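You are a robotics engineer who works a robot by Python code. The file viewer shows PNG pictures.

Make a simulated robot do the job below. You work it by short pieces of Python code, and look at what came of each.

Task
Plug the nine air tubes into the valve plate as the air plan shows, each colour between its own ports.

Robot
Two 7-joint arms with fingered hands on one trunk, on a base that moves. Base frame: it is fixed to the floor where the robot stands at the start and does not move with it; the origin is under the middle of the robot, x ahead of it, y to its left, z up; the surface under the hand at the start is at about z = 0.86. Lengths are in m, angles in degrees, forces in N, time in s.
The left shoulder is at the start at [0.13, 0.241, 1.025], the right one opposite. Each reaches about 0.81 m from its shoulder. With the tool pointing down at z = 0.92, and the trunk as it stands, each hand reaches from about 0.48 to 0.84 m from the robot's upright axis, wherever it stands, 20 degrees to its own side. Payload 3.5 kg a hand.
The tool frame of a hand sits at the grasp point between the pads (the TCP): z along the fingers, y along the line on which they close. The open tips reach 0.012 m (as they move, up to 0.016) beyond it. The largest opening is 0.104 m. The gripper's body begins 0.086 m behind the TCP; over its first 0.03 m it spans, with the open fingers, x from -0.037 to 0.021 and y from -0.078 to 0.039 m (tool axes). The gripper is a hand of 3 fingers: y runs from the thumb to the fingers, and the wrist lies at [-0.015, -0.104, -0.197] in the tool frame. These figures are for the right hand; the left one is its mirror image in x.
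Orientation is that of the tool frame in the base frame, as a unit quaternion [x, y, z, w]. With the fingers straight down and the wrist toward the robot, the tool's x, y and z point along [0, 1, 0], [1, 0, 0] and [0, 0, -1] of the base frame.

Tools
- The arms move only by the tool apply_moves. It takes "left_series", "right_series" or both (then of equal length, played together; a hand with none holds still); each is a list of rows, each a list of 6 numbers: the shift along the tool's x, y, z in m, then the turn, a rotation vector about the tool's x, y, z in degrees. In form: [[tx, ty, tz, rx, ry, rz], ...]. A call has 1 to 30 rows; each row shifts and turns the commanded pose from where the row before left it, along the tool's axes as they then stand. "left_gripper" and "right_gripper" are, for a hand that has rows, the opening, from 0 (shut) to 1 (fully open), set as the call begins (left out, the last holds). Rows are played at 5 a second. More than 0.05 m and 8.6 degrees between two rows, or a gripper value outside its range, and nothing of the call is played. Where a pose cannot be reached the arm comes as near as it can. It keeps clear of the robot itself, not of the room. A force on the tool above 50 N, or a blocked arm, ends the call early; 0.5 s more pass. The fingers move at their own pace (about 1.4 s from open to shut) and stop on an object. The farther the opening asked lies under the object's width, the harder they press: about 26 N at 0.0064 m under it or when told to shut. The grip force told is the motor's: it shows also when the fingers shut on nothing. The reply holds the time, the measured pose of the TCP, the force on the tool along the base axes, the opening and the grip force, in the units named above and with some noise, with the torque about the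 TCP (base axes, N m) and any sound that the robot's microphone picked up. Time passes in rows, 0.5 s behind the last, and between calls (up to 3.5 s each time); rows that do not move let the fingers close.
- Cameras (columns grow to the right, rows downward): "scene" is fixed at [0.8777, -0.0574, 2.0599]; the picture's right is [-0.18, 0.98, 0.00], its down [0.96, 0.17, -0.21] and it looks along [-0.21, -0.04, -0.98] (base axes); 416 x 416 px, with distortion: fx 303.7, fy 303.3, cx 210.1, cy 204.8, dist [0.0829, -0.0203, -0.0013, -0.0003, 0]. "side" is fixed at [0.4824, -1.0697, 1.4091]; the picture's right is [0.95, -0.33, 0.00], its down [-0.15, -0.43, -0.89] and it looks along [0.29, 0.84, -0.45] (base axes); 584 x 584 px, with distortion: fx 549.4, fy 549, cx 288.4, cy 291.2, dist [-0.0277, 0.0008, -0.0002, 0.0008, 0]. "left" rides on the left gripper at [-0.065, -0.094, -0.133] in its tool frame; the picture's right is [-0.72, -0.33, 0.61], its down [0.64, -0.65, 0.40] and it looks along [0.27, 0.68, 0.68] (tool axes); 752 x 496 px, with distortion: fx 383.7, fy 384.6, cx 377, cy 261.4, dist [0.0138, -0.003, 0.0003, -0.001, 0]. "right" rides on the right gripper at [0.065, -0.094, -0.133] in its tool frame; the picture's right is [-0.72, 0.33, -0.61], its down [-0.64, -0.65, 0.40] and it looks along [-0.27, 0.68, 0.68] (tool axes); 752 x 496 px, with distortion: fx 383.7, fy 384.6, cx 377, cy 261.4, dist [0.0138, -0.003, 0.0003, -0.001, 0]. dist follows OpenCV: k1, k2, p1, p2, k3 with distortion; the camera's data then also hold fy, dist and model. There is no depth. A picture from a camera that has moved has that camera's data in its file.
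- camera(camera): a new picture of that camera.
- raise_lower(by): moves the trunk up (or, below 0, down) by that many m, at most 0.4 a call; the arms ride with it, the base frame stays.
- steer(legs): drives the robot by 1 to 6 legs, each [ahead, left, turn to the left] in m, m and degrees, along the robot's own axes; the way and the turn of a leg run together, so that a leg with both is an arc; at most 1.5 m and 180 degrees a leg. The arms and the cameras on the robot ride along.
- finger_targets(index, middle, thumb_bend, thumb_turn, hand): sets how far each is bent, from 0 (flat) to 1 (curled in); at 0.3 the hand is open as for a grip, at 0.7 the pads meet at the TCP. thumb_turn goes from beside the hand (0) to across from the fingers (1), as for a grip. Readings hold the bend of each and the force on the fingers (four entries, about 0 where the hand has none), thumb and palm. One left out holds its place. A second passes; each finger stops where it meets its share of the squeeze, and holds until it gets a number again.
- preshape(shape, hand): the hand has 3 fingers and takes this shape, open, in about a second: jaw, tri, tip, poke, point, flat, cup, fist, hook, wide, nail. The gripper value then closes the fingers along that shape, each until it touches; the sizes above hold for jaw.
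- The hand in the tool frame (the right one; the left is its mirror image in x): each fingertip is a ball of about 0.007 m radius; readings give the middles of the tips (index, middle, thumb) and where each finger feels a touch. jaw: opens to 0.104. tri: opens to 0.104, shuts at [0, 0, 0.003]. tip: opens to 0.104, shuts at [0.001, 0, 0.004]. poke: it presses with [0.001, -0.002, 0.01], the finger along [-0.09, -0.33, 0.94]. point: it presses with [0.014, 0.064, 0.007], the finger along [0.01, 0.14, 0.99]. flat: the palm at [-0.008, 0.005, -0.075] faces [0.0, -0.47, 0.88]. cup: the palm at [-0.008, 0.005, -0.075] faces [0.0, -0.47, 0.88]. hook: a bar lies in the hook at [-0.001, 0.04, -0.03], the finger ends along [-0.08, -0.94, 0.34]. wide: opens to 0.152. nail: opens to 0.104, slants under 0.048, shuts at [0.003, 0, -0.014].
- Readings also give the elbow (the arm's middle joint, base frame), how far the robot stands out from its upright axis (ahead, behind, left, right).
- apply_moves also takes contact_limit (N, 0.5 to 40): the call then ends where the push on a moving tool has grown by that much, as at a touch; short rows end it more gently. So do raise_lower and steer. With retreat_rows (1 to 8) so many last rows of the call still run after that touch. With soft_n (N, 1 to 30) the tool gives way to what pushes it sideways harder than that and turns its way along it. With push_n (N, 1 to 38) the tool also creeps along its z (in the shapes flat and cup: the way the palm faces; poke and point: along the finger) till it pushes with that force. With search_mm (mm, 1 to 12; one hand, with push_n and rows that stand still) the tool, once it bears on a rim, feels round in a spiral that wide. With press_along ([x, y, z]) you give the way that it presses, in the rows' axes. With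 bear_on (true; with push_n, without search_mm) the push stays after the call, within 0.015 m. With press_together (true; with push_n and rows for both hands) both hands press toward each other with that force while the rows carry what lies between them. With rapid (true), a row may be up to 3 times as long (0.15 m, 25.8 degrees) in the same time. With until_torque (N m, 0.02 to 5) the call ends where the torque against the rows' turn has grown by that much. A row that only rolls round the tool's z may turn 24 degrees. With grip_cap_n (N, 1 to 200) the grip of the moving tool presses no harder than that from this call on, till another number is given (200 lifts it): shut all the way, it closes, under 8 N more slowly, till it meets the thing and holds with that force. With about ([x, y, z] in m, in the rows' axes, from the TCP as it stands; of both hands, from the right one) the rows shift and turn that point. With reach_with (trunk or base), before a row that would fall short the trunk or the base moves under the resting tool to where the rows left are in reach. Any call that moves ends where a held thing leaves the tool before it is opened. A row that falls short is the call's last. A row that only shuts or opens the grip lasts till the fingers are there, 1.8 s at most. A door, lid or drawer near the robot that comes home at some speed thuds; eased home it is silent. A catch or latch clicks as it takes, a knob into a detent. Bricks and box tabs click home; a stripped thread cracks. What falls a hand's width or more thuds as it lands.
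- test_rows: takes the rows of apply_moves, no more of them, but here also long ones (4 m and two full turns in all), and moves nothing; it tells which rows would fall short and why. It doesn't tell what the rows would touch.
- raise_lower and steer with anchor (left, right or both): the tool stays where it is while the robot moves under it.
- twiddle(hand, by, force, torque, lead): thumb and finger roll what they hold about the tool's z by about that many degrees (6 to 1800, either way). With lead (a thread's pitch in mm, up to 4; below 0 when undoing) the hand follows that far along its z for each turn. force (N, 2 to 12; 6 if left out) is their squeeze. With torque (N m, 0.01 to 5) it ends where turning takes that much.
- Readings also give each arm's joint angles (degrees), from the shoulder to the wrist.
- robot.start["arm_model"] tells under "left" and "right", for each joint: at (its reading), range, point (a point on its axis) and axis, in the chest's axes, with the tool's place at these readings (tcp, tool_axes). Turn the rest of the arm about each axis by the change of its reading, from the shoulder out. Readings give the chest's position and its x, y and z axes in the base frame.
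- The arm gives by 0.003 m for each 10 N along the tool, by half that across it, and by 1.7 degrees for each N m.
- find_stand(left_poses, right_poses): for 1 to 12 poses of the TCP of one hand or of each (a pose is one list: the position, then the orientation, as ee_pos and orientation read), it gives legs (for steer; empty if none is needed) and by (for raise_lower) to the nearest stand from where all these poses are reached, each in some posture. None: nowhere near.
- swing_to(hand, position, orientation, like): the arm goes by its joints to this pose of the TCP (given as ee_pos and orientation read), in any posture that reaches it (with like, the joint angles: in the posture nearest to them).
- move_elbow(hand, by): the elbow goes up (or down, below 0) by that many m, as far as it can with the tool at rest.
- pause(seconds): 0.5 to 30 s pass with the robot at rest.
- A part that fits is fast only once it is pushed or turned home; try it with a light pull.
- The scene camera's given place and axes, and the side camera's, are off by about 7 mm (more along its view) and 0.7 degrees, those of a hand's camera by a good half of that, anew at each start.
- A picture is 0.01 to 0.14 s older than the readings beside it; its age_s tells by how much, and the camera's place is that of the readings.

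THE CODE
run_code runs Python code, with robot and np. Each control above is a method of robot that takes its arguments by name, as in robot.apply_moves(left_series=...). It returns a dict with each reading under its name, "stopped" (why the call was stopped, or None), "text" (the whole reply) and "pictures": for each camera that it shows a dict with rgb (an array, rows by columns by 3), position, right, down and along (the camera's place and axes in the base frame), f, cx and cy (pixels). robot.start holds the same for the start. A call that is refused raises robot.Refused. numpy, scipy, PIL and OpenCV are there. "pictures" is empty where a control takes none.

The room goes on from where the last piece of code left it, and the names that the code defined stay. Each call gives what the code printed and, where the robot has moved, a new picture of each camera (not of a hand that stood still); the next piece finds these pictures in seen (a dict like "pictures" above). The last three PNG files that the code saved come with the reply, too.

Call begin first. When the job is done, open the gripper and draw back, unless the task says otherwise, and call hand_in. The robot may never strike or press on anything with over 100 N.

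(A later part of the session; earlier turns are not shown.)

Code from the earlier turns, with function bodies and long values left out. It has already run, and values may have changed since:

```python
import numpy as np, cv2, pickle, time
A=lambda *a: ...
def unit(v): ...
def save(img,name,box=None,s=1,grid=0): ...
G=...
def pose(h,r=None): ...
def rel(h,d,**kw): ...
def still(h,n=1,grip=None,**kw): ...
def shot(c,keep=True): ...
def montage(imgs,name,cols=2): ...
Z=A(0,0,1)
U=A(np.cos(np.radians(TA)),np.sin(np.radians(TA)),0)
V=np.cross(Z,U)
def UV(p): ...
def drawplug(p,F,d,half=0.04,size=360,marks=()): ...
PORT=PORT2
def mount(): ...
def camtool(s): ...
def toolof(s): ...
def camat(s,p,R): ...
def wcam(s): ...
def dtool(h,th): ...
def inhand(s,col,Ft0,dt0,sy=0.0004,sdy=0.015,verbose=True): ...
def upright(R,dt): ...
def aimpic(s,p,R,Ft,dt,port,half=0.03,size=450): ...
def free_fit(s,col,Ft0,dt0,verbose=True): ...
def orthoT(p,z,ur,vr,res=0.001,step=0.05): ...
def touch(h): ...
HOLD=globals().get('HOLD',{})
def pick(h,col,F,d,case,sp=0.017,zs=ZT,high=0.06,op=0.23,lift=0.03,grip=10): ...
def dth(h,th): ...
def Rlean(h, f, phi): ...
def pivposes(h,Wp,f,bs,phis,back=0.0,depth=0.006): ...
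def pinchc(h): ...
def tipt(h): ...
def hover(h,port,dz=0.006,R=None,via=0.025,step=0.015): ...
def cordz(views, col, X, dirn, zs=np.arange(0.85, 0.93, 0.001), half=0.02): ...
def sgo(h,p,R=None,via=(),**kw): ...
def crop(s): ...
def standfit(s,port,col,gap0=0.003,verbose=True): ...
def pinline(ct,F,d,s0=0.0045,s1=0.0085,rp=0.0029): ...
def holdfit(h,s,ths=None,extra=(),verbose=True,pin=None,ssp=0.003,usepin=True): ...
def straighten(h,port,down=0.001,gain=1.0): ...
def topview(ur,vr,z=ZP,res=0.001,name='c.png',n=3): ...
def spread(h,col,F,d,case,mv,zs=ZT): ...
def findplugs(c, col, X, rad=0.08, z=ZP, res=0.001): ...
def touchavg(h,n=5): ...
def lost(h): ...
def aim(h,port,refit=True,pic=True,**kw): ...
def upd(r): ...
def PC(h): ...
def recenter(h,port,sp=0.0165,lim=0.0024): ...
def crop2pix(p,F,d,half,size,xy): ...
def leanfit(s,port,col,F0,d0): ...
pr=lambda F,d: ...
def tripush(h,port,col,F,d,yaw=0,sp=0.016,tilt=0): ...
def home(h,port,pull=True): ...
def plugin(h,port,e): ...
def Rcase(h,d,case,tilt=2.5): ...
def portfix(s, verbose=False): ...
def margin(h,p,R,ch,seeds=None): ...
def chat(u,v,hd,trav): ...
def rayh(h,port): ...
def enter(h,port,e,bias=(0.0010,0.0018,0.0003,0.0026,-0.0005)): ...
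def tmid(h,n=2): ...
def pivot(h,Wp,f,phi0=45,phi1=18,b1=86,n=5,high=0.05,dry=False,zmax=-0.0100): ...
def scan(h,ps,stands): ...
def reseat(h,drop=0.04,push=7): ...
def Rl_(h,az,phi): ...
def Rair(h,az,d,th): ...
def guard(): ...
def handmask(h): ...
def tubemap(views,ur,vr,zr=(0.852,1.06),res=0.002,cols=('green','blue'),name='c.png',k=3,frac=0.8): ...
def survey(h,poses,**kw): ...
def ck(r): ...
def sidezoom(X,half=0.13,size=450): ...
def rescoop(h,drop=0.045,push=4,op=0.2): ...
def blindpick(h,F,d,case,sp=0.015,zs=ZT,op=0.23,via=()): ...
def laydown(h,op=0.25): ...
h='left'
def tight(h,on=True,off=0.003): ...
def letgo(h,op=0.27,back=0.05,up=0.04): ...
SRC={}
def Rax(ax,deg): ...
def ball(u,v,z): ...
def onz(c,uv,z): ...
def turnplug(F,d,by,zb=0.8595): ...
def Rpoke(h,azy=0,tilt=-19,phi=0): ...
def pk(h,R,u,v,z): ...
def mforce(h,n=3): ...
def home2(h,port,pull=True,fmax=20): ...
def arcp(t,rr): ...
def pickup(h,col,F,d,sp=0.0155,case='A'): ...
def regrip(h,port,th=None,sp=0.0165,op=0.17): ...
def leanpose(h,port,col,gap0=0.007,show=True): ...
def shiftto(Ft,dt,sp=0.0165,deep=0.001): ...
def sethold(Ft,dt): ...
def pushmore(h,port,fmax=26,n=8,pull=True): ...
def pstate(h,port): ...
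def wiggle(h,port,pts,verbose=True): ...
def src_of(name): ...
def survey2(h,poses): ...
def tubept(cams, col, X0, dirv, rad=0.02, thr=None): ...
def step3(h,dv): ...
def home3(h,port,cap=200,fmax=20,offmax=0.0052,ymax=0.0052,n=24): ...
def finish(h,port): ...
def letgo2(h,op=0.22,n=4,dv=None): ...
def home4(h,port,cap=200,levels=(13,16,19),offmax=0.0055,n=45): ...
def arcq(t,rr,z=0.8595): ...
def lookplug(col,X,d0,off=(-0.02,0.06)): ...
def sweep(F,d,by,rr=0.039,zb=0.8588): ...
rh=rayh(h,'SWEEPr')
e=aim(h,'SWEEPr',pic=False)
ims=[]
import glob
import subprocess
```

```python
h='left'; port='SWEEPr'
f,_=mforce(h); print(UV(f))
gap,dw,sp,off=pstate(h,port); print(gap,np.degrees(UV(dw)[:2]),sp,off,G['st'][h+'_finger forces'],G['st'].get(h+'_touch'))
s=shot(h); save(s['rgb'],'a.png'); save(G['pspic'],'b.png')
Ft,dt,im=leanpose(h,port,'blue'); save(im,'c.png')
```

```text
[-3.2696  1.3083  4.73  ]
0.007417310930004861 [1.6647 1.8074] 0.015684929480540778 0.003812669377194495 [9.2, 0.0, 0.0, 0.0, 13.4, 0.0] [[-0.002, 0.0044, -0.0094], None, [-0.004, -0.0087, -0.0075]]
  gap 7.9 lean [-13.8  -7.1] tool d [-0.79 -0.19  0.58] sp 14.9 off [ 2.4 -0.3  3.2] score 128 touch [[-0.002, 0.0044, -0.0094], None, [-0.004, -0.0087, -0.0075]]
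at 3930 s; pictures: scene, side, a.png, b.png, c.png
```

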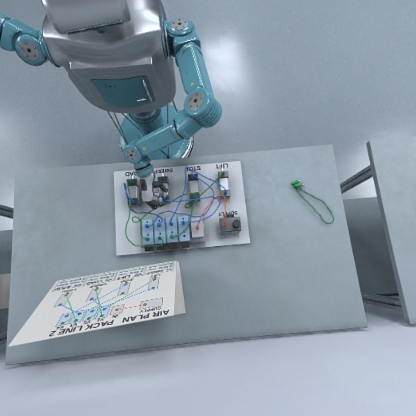

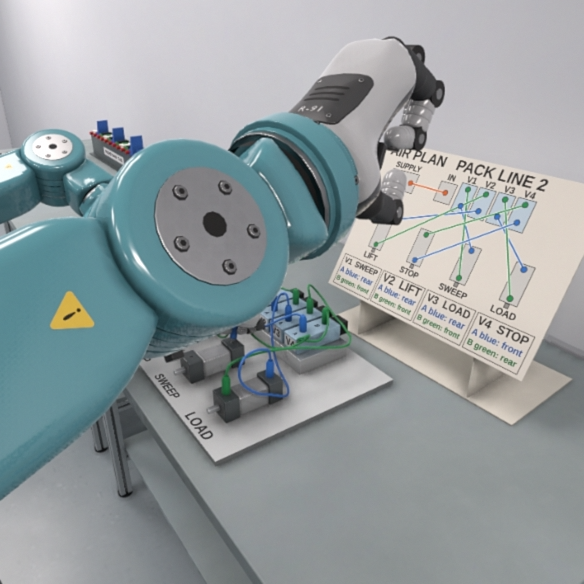

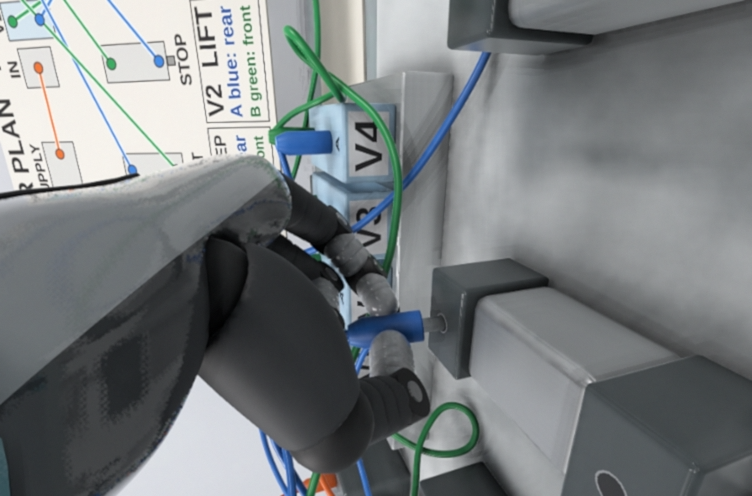

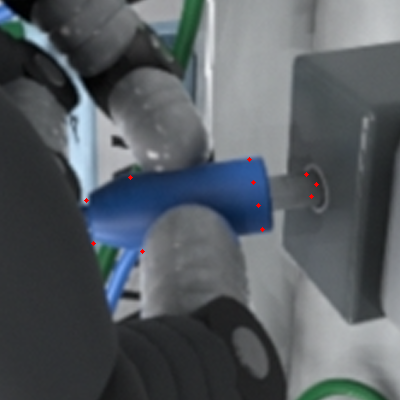

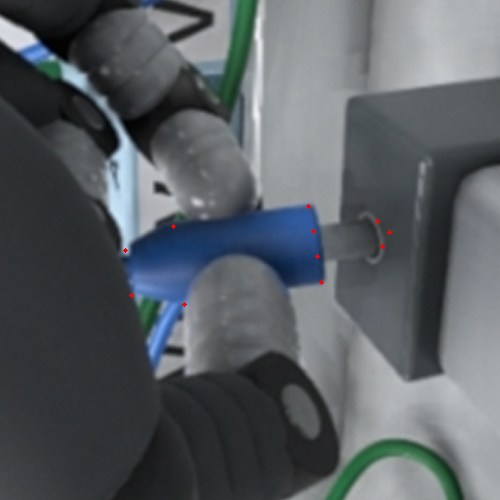

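```python
pp,RR,o=portfix(s); c=camat(s,pp,RR)
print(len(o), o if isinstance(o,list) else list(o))
save(drawplug(c,PORT[port]+Z*0.0075,-Z,0.04,600),'a.png')
print(UV(RR[:,1]),UV(RR[:,0]),UV(RR[:,2]),UV(pp),UV(PORT[port]))
print(UV(c['position']))
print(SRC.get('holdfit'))
print(subprocess.run("grep -h -A24 -E '^def (holdfit)\\(' lib*.py | head -120",shell=True,capture_output=True,text=True).stdout)
```

```text
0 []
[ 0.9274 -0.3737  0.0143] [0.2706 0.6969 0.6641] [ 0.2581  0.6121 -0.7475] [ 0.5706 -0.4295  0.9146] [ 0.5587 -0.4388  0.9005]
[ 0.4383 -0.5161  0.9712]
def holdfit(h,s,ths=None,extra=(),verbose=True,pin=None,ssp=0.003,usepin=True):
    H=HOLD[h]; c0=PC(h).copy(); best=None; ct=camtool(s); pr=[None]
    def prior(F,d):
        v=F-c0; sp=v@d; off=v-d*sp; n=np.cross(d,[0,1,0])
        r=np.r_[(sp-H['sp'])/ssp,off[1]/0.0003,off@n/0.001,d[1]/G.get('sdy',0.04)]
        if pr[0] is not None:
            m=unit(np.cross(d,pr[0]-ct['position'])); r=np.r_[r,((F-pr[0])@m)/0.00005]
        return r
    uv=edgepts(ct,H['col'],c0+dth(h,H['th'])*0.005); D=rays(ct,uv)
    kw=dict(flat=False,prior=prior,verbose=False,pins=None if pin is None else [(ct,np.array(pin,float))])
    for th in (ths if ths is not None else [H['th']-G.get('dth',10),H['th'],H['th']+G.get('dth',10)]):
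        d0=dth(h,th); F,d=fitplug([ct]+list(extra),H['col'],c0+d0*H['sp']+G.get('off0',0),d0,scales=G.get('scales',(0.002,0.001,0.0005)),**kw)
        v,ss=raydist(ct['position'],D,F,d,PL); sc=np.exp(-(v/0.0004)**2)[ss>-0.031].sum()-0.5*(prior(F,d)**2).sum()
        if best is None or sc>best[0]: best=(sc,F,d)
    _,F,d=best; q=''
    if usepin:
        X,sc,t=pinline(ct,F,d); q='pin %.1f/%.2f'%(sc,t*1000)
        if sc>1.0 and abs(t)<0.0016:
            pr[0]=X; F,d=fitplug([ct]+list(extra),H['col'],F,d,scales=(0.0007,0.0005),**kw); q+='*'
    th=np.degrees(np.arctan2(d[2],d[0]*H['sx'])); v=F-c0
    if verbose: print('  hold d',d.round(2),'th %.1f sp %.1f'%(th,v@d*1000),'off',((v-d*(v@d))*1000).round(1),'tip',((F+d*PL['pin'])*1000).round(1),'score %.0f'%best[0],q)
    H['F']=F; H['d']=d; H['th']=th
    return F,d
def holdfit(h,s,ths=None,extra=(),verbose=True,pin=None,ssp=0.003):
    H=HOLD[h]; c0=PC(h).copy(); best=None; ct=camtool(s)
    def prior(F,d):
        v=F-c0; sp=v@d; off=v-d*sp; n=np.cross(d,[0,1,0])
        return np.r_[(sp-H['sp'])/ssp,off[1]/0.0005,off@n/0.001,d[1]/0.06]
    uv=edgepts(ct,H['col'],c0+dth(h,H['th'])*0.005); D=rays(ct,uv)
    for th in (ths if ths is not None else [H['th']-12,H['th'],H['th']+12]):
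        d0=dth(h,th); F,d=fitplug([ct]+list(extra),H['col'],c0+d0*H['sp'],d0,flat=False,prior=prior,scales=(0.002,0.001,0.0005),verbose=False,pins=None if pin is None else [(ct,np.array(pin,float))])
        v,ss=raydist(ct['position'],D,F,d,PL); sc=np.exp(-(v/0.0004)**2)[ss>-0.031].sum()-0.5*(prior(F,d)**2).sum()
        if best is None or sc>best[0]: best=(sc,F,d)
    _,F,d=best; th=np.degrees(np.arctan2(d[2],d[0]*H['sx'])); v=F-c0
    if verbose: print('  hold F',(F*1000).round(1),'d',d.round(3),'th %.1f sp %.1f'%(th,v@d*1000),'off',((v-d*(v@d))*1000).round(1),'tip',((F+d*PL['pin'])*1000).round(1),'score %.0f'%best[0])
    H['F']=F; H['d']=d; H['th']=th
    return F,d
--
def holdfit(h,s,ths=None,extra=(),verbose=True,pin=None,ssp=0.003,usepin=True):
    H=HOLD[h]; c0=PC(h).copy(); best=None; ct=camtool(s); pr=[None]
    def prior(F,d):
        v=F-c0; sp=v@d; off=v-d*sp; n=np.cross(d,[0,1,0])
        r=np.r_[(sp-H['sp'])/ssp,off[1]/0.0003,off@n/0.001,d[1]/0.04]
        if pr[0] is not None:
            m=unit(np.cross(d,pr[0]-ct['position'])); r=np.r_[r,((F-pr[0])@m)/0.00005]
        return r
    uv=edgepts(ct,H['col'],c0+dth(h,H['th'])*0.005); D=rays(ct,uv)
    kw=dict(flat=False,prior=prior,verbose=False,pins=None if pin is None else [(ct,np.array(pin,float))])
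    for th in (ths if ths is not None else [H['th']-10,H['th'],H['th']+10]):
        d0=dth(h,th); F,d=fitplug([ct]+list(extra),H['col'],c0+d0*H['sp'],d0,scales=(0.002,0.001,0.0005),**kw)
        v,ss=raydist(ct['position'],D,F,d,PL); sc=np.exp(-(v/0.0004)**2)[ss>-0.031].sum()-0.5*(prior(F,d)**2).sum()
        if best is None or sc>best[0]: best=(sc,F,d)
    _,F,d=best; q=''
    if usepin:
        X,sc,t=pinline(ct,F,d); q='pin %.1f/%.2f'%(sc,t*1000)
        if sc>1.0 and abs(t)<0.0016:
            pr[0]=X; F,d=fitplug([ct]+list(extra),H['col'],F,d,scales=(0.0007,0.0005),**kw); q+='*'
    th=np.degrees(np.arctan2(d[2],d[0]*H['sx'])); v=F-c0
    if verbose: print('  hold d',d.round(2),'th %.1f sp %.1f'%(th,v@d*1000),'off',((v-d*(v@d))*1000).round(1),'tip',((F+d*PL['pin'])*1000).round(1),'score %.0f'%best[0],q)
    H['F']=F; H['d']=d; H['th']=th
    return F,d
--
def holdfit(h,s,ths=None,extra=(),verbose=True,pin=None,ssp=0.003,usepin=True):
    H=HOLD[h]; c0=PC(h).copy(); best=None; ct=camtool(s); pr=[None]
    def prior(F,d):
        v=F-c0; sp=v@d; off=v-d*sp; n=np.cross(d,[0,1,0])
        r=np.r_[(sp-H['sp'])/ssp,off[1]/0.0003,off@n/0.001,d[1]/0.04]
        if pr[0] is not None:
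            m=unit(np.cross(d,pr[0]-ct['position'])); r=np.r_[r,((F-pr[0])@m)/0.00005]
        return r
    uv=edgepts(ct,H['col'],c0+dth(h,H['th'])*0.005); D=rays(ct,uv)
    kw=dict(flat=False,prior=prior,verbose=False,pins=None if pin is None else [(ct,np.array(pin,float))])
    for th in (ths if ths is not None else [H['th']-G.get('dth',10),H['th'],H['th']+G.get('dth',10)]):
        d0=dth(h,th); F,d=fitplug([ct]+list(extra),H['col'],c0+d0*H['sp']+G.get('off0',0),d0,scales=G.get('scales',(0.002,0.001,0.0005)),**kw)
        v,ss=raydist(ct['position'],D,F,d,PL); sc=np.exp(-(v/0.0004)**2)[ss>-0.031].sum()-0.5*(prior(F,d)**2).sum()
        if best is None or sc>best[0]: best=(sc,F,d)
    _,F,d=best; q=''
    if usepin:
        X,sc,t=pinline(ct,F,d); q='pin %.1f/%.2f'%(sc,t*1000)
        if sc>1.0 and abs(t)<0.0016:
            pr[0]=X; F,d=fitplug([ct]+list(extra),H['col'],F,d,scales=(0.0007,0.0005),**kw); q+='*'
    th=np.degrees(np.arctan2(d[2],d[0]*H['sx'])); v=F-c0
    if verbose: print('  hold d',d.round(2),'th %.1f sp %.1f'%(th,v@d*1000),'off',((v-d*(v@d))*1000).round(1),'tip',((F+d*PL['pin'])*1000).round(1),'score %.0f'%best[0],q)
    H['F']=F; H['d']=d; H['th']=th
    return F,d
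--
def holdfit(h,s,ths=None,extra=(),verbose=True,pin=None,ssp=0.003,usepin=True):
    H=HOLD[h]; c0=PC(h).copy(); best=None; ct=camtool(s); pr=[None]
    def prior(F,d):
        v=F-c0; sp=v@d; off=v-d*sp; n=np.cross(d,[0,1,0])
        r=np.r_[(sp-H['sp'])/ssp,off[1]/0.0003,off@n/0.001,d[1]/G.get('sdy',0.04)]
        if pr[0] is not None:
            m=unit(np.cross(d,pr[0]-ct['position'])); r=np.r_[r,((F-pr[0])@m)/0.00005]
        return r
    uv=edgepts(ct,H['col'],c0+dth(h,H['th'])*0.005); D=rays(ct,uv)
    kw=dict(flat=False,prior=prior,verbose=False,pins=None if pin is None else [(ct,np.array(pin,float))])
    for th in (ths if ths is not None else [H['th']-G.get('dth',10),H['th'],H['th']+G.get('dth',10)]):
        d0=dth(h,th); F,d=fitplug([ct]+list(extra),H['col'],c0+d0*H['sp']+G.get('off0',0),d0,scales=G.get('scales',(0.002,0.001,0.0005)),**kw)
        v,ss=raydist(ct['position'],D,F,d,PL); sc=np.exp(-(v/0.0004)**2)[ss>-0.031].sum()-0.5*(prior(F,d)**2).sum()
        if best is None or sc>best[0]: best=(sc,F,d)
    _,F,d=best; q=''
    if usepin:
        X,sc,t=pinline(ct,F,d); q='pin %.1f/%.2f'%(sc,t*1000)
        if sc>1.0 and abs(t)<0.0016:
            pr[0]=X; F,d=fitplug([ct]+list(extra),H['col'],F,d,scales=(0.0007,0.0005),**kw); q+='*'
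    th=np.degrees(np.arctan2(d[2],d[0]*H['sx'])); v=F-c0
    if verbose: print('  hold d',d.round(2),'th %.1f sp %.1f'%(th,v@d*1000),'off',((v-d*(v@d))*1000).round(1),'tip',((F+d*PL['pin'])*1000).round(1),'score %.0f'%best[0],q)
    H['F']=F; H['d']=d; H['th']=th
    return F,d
at 3930 s; pictures: a.png
```

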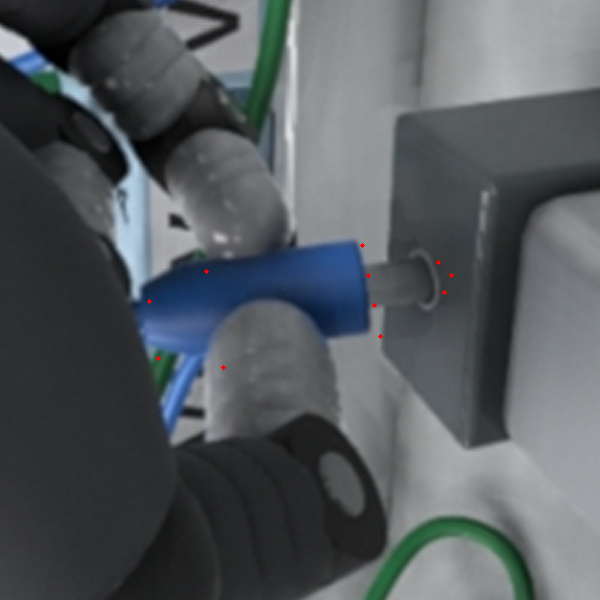

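```python
R=pose(h)[1]; y=unit(R[:,1]*A(1,1,0)); x=np.cross(Z,y); ims=[]
for i in range(4):
    f,sn=step3(h,-y*0.0007)
    gap,dw,sp,off=pstate(h,port)
    print('Fz %.1f Fy %.1f Fx %.1f gap %.1f lean %s sp %.1f off %.1f'%(f[2],f@y,f@x,gap*1000,np.degrees(UV(dw)[:2]).round(0),sp*1000,off*1000),G['st'][h+'_touch'],G['st'][h+'_opening'])
    ims.append(G['pspic'])
    if f@y>-0.5: break
montage(ims,'a.png',4)
```

```text
Traceback (most recent call last):
  File "code378", line 5, in <module>
    print('Fz %.1f Fy %.1f Fx %.1f gap %.1f lean %s sp %.1f off %.1f'%(f[2],f@y,f@x,gap*1000,np.degrees(UV(dw)[:2]).round(0),sp*1000,off*1000),G['st'][h+'_touch'],G['st'][h+'_opening'])
                                                                                                                                                                   ~~~~~~~^^^^^^^^^^^^^^
KeyError: 'left_opening'
at 3931 s; pictures: scene, side
```

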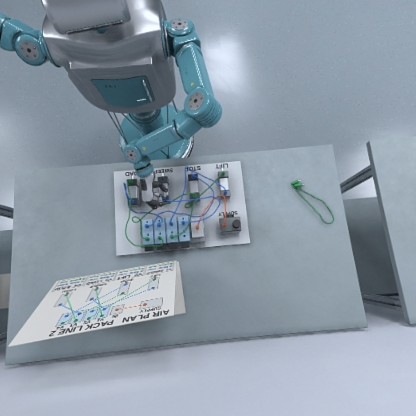

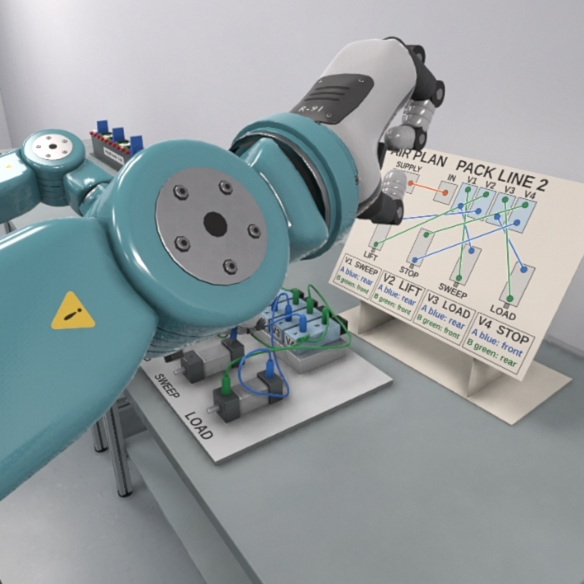

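```python
def rep(f):
    gap,dw,sp,off=pstate(h,port); R=pose(h)[1]; y=unit(R[:,1]*A(1,1,0)); x=np.cross(Z,y)
    print('Fz %.1f Fy %.1f Fx %.1f gap %.1f lean %s sp %.1f off %.1f'%(f[2],f@y,f@x,gap*1000,np.degrees(UV(dw)[:2]).round(0),sp*1000,off*1000),G['st'].get(h+'_touch'),UV(pose(h)[0]).round(4))
    return gap,dw,sp,off
rep(f); ims=[G['pspic']]
for i in range(3):
    if f@y>-0.5: break
    f,sn=step3(h,-y*0.0007); rep(f)
    ims.append(G['pspic'])
montage(ims,'a.png',4)
```

```text
Fz 4.7 Fy -1.9 Fx 0.8 gap 7.5 lean [1. 1.] sp 15.5 off 3.8 [[-0.0027, 0.0044, -0.0107], None, [-0.0039, -0.0083, -0.0092]] [ 0.5696 -0.4296  0.9146]
Fz 4.2 Fy -1.3 Fx 0.4 gap 7.7 lean [-0. -2.] sp 15.4 off 4.0 [[-0.002, 0.0032, -0.0096], None, [-0.0038, -0.0075, -0.0086]] [ 0.5686 -0.4286  0.9143]
Fz 3.9 Fy -0.6 Fx 0.7 gap 8.2 lean [-1. -4.] sp 15.1 off 4.0 [[-0.0023, 0.0034, -0.011], None, [-0.0031, -0.0084, -0.0102]] [ 0.5676 -0.4294  0.9154]
Fz 4.2 Fy -0.8 Fx 0.9 gap 8.2 lean [-1. -4.] sp 15.1 off 3.9 [[-0.002, 0.0044, -0.0103], None, [-0.003, -0.0076, -0.0101]] [ 0.5676 -0.4294  0.9154]
at 3934 s; pictures: scene, side, a.png
```

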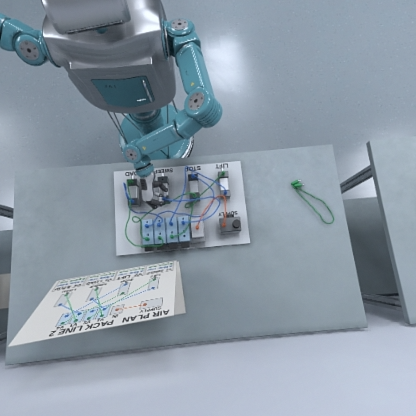

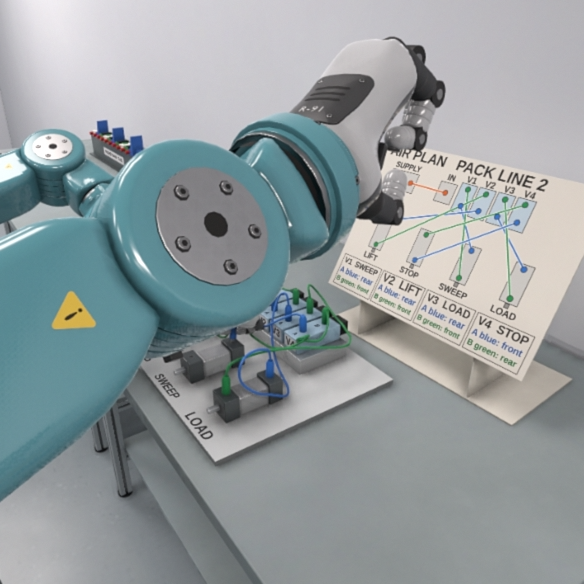

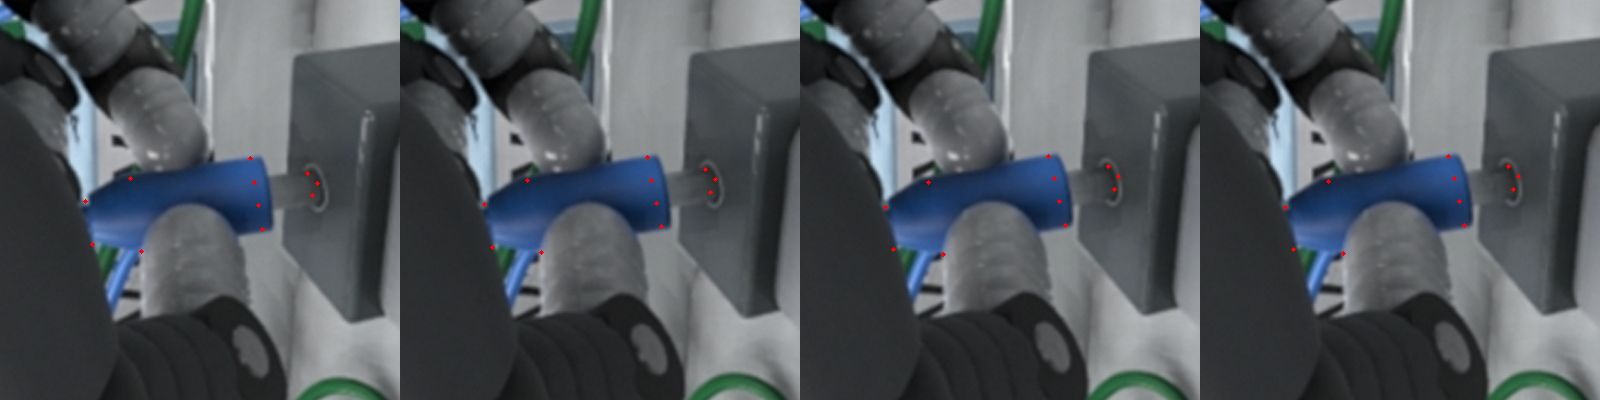

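```python
ims=[]
for i in range(4):
    dv=-Z*0.001+y*np.clip((f@y)*0.0004,-0.0006,0.0006)
    f,sn=step3(h,dv); gap,dw,sp,off=rep(f); ims.append(G['pspic'])
    if f[2]>8 or off>0.0046 or lost(h): break
montage(ims,'a.png',4)
```

```text
Fz 5.0 Fy -0.0 Fx 0.6 gap 7.0 lean [-1. -5.] sp 14.8 off 3.8 [[-0.0032, 0.0044, -0.0103], None, [-0.0028, -0.0081, -0.0116]] [ 0.5672 -0.4296  0.9141]
Fz 5.7 Fy -0.3 Fx 0.5 gap 7.0 lean [-2. -6.] sp 14.6 off 3.8 [[-0.0028, 0.0041, -0.0114], None, [-0.0036, -0.0079, -0.0096]] [ 0.5675 -0.4294  0.9138]
Fz 7.2 Fy -0.6 Fx 1.0 gap 7.2 lean [-1. -5.] sp 14.0 off 3.6 [[-0.003, 0.0044, -0.011], None, [-0.0028, -0.008, -0.0099]] [ 0.5677 -0.4286  0.913 ]
Fz 8.1 Fy -1.0 Fx -0.1 gap 7.1 lean [-1. -4.] sp 13.9 off 3.7 [[-0.0031, 0.0036, -0.0108], None, [-0.0031, -0.0076, -0.0101]] [ 0.5679 -0.4285  0.9128]
at 3937 s; pictures: scene, side, a.png
```

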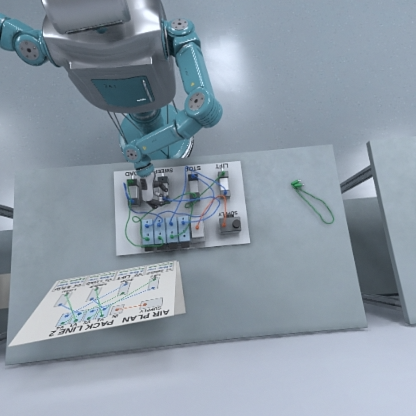

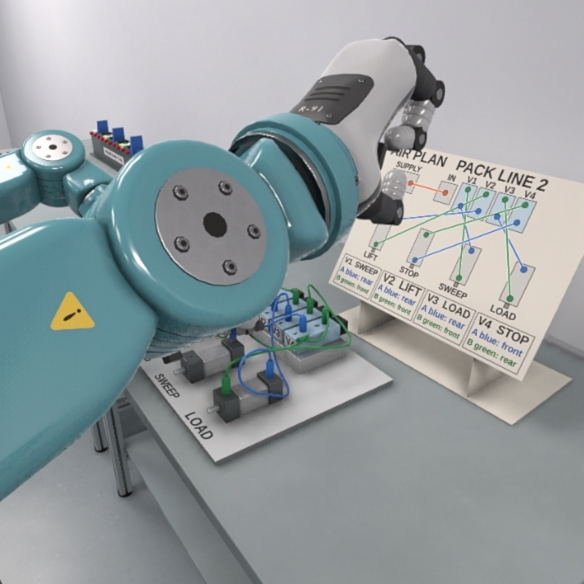

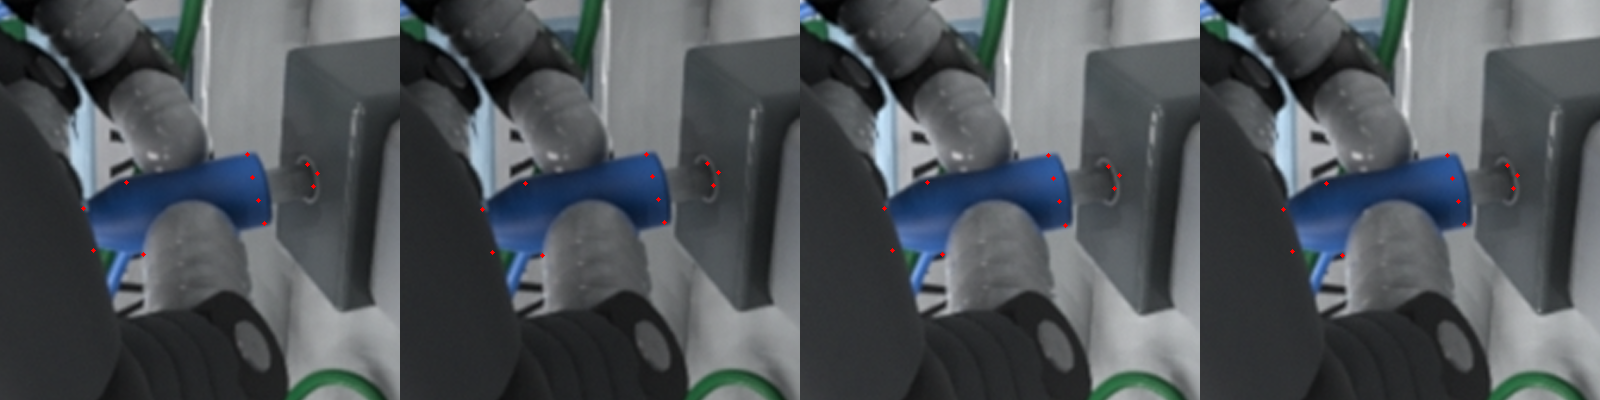

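```python
def midoff(port):
    t=G['st'][h+'_touch']; p,R=pose(h); m=p+R@((A(t[0])+A(t[2]))/2); return UV(m-PORT[port])*1000
f,sn=step3(h,Z*0.0015); rep(f); print(midoff(port)); ims=[]
for i in range(4):
    f,sn=step3(h,-U*0.0008-V*0.0005); gap,dw,sp,off=rep(f); ims.append(G['pspic']); print('   mid',midoff(port).round(1))
    if np.hypot(f[0],f[1])>3 or off>0.0048 or lost(h): break
montage(ims,'a.png',4)
Ft,dt,im=leanpose(h,port,'blue',0.009); save(im,'c.png')
```

```text
Fz 7.8 Fy -1.1 Fx 0.1 gap 7.1 lean [ 0. -4.] sp 14.0 off 3.7 [[-0.0029, 0.0037, -0.0115], None, [-0.0027, -0.008, -0.0097]] [ 0.5679 -0.4285  0.9128]
[ 3.6662  2.7117 18.3039]
Fz 7.5 Fy 0.2 Fx 1.2 gap 7.5 lean [ 0. -3.] sp 13.7 off 3.6 [[-0.0033, 0.0042, -0.0108], None, [-0.0013, -0.0089, -0.0112]] [ 0.5674 -0.4288  0.9125]
   mid [ 3.   2.5 18.6]
Fz 6.0 Fy 1.6 Fx 1.2 gap 7.3 lean [ 1. -3.] sp 13.9 off 3.6 [[-0.0039, 0.0043, -0.011], None, [-0.0023, -0.0069, -0.0125]] [ 0.5672 -0.4289  0.912 ]
   mid [ 3.4  1.  18.2]
Fz 5.4 Fy 2.0 Fx 1.3 gap 6.7 lean [ 2. -2.] sp 14.1 off 3.4 [[-0.0042, 0.0048, -0.0103], None, [-0.0021, -0.0071, -0.0117]] [ 0.5663 -0.4301  0.9123]
   mid [ 2.8  0.2 17.9]
Fz 4.7 Fy 2.6 Fx 1.0 gap 6.7 lean [ 2. -2.] sp 14.3 off 3.4 [[-0.0035, 0.0043, -0.0098], None, [-0.0022, -0.0066, -0.0109]] [ 0.5657 -0.4303  0.9125]
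   mid [ 2.5  0.7 17.8]
  gap 6.2 lean [-5.7 -6.3] tool d [-0.76 -0.07  0.65] sp 14.4 off [2.9 0.3 3.4] score 110 touch [[-0.0035, 0.0043, -0.0098], None, [-0.0022, -0.0066, -0.0109]]
at 3942 s; pictures: scene, side, a.png, c.png
```

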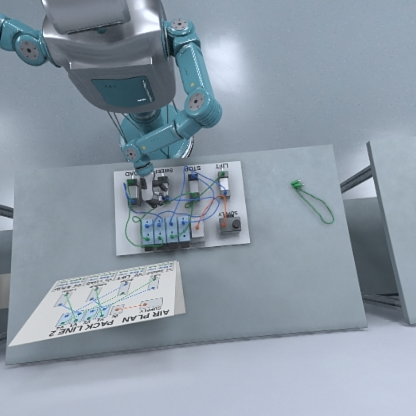

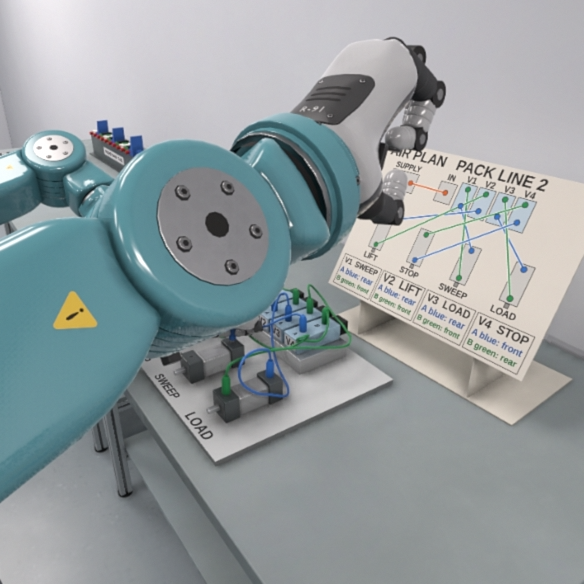

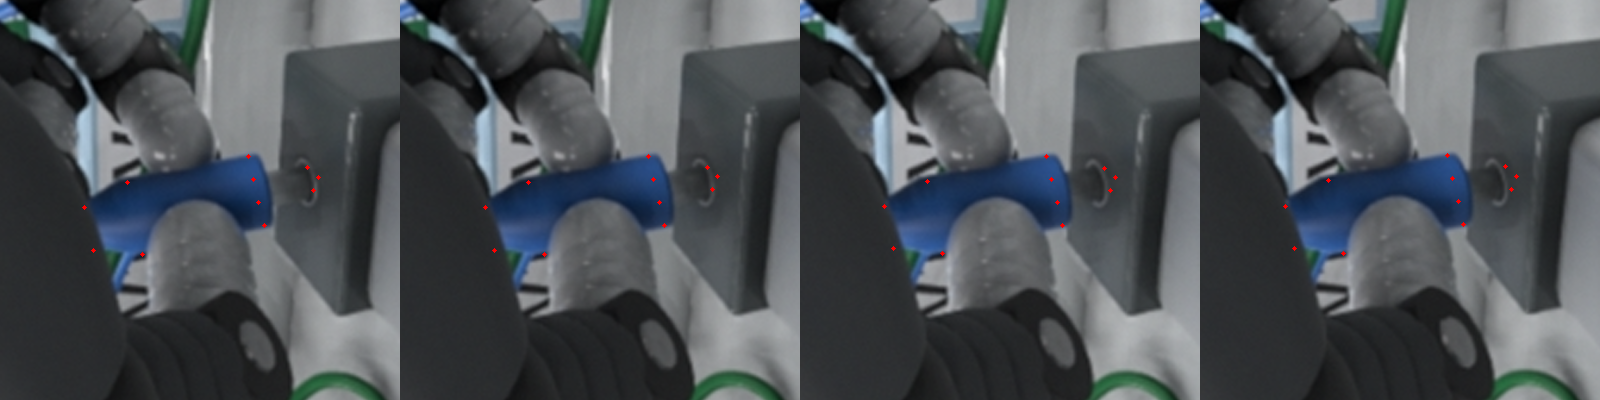

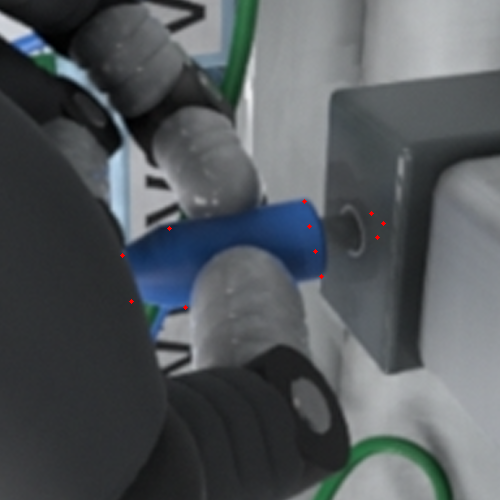

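```python
ims=[]
for i in range(4):
    f,sn=step3(h,-Z*0.001+(-U*0.0003-V*0.0003 if i<2 else 0)); gap,dw,sp,off=rep(f); ims.append(G['pspic']); print('   mid',midoff(port).round(1),sn)
    if f[2]>8 or np.hypot(f[0],f[1])>4.5 or off>0.0048 or lost(h): break
montage(ims,'a.png',4)
Ft,dt,im=leanpose(h,port,'blue',0.005); save(im,'c.png')
```

```text
Fz 5.1 Fy 2.6 Fx 1.5 gap 6.3 lean [ 4. -1.] sp 14.5 off 3.3 [[-0.0038, 0.0049, -0.0099], None, [-0.0022, -0.0063, -0.0124]] [ 0.5648 -0.4304  0.9124]
   mid [ 1.7 -0.3 18.2] False
Fz 6.6 Fy 2.6 Fx 1.0 gap 6.2 lean [ 2. -0.] sp 14.0 off 3.1 [[-0.0039, 0.0058, -0.0097], None, [-0.0024, -0.0066, -0.0128]] [ 0.5644 -0.4301  0.9119]
   mid [ 1.6 -0.2 17.7] False
Fz 7.4 Fy 1.6 Fx 1.1 gap 5.3 lean [2. 1.] sp 13.8 off 3.1 [[-0.0043, 0.0045, -0.0107], None, [-0.0013, -0.0071, -0.012]] [ 0.5644 -0.4324  0.9108]
   mid [ 0.8 -2.  16.9] False
Fz 7.5 Fy 2.3 Fx 1.3 gap 5.0 lean [3. 2.] sp 13.5 off 3.1 [[-0.004, 0.005, -0.0097], None, [-0.0018, -0.0075, -0.0127]] [ 0.5644 -0.4324  0.91  ]
   mid [ 0.8 -2.  15.9] False
  gap 4.7 lean [-2.2 -0.9] tool d [-0.68 -0.06  0.73] sp 13.6 off [2.8 0.  2.6] score 102 touch [[-0.004, 0.005, -0.0097], None, [-0.0018, -0.0075, -0.0127]]
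at 3945 s; pictures: scene, side, a.png, c.png
```

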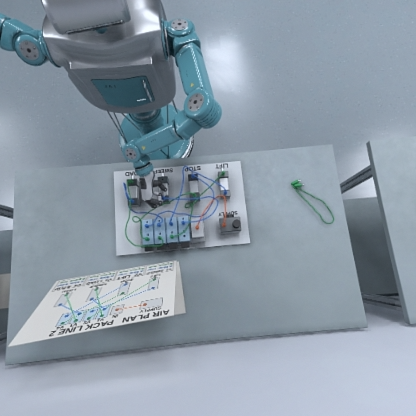

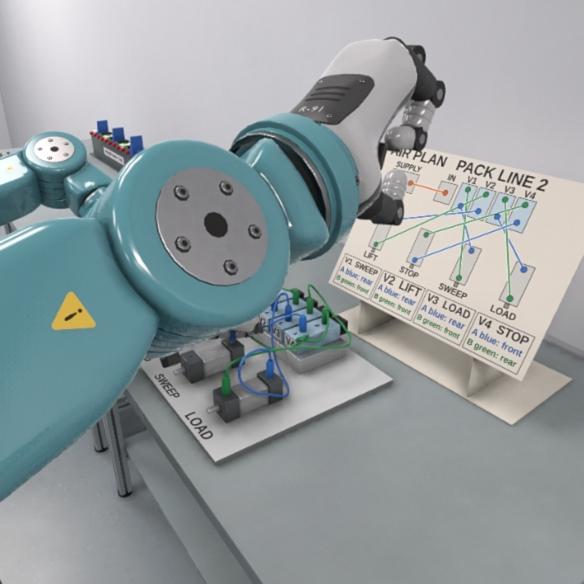

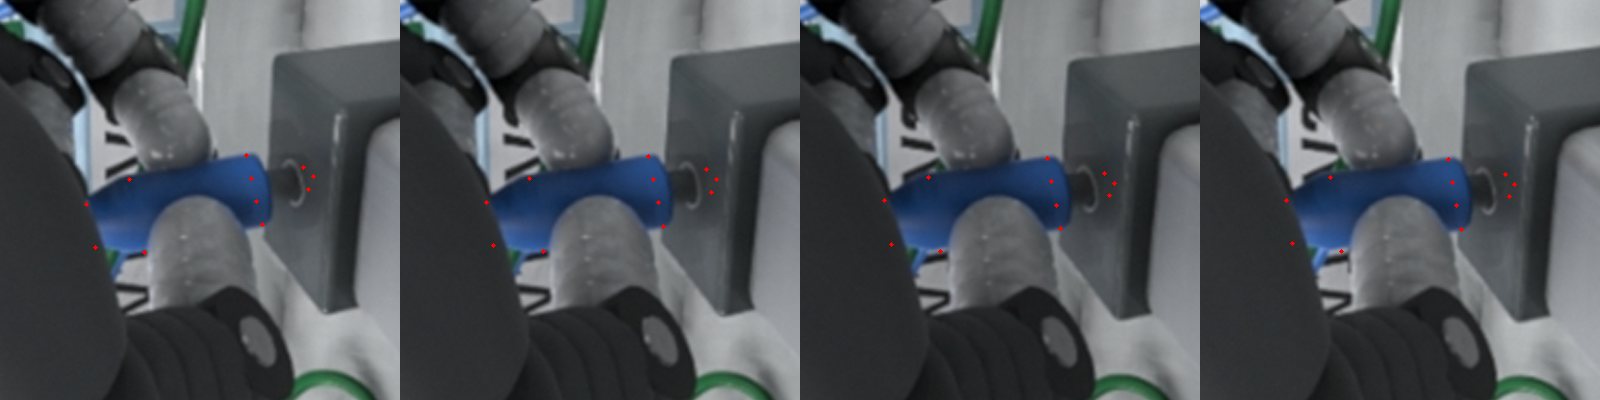

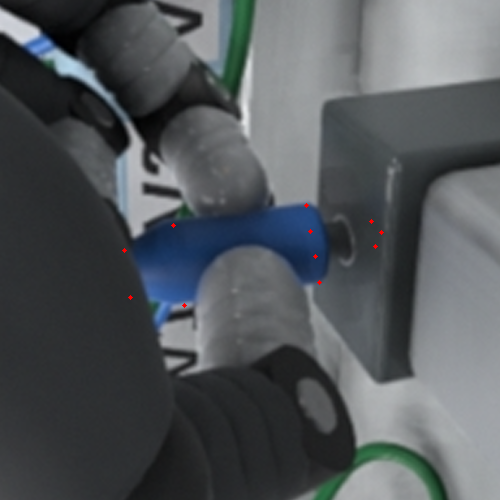

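```python
sn=home4(h,port); print(sn)
```

```text
>> heard: snap
  Fz 8.1 Fy 0.9 Fx 0.6 gap 4.6 lean [3. 2.] sp 12.8 off 3.4 g 25 ty 0.0
  Fz 9.8 Fy -0.8 Fx 0.2 gap 4.5 lean [3. 3.] sp 12.6 off 3.3 g 25 ty 0.0
  Fz 11.6 Fy -1.0 Fx 0.1 gap 4.3 lean [3. 3.] sp 12.6 off 3.4 g 24 ty 0.0
  Fz 13.7 Fy -1.6 Fx -0.4 gap 4.0 lean [5. 3.] sp 12.7 off 3.6 g 24 ty 0.0
  Fz 13.2 Fy 0.0 Fx 0.0 gap 3.6 lean [4. 2.] sp 12.6 off 3.5 g 25 ty -0.8
  Fz 8.4 Fy 2.7 Fx -0.1 gap 1.3 lean [8. 5.] sp 13.1 off 3.2 g 25 ty -1.6
True
at 3952 s; pictures: scene, left, side, b.png
```

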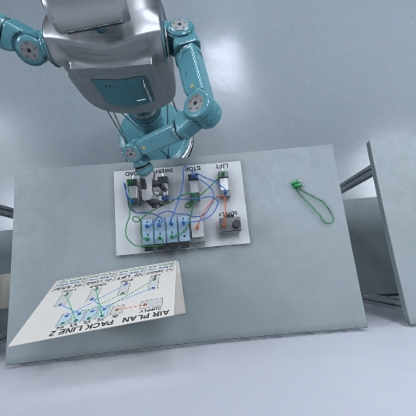

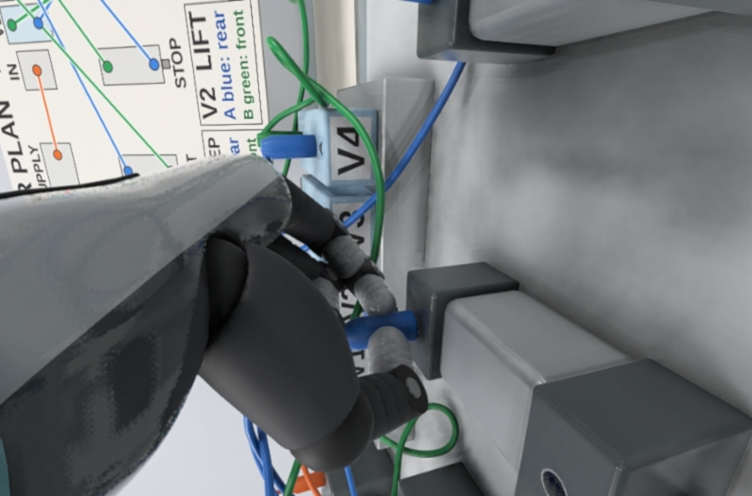

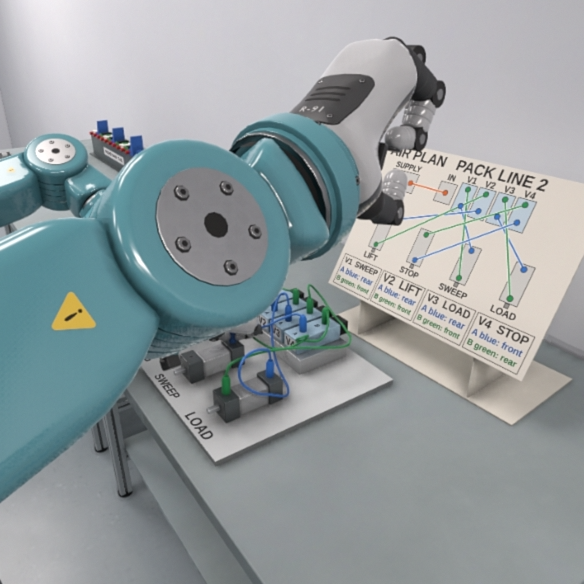

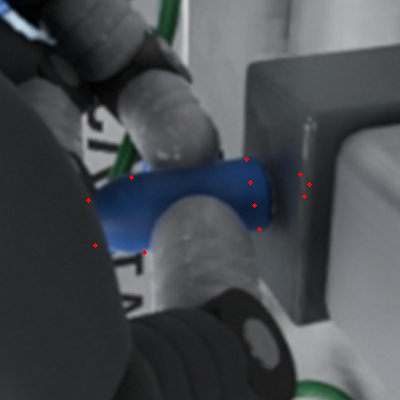

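```python
finish(h,port)
print(G['st'][h+'_mean force'])
```

```text
pull [ 2.89 -0.57 -2.94]  standing: gap -0.7 mm xy [-0.3  0.5] lean [ 0.9 -0.3]
[0.62, -0.29, -0.7]
at 3958 s; pictures: scene, side, a.png
```

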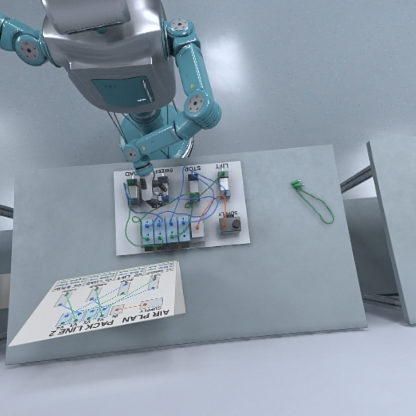

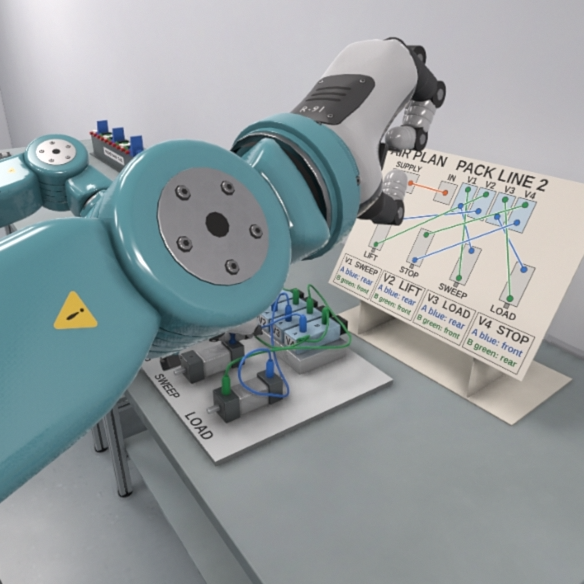

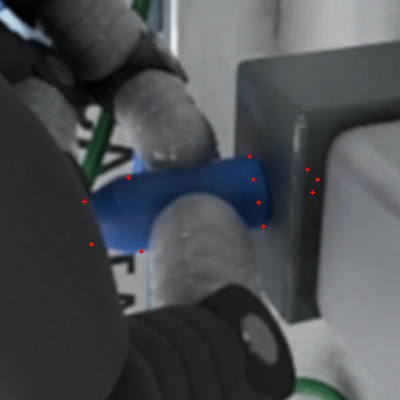

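```python
letgo2(h,op=0.17)
```

```text
[ 0.563 -0.431  0.93 ] [ 0.2  0.  -0. ]
   [ 0.562 -0.433  0.954] [ 0.1 -0.4  0.1]
   [ 0.563 -0.431  0.979] [-0.  -0.4 -0. ]
   [ 0.564 -0.431  1.006] [ 0.1 -0.   0.2]
at 3970 s; pictures: scene, left, side, a.png
```

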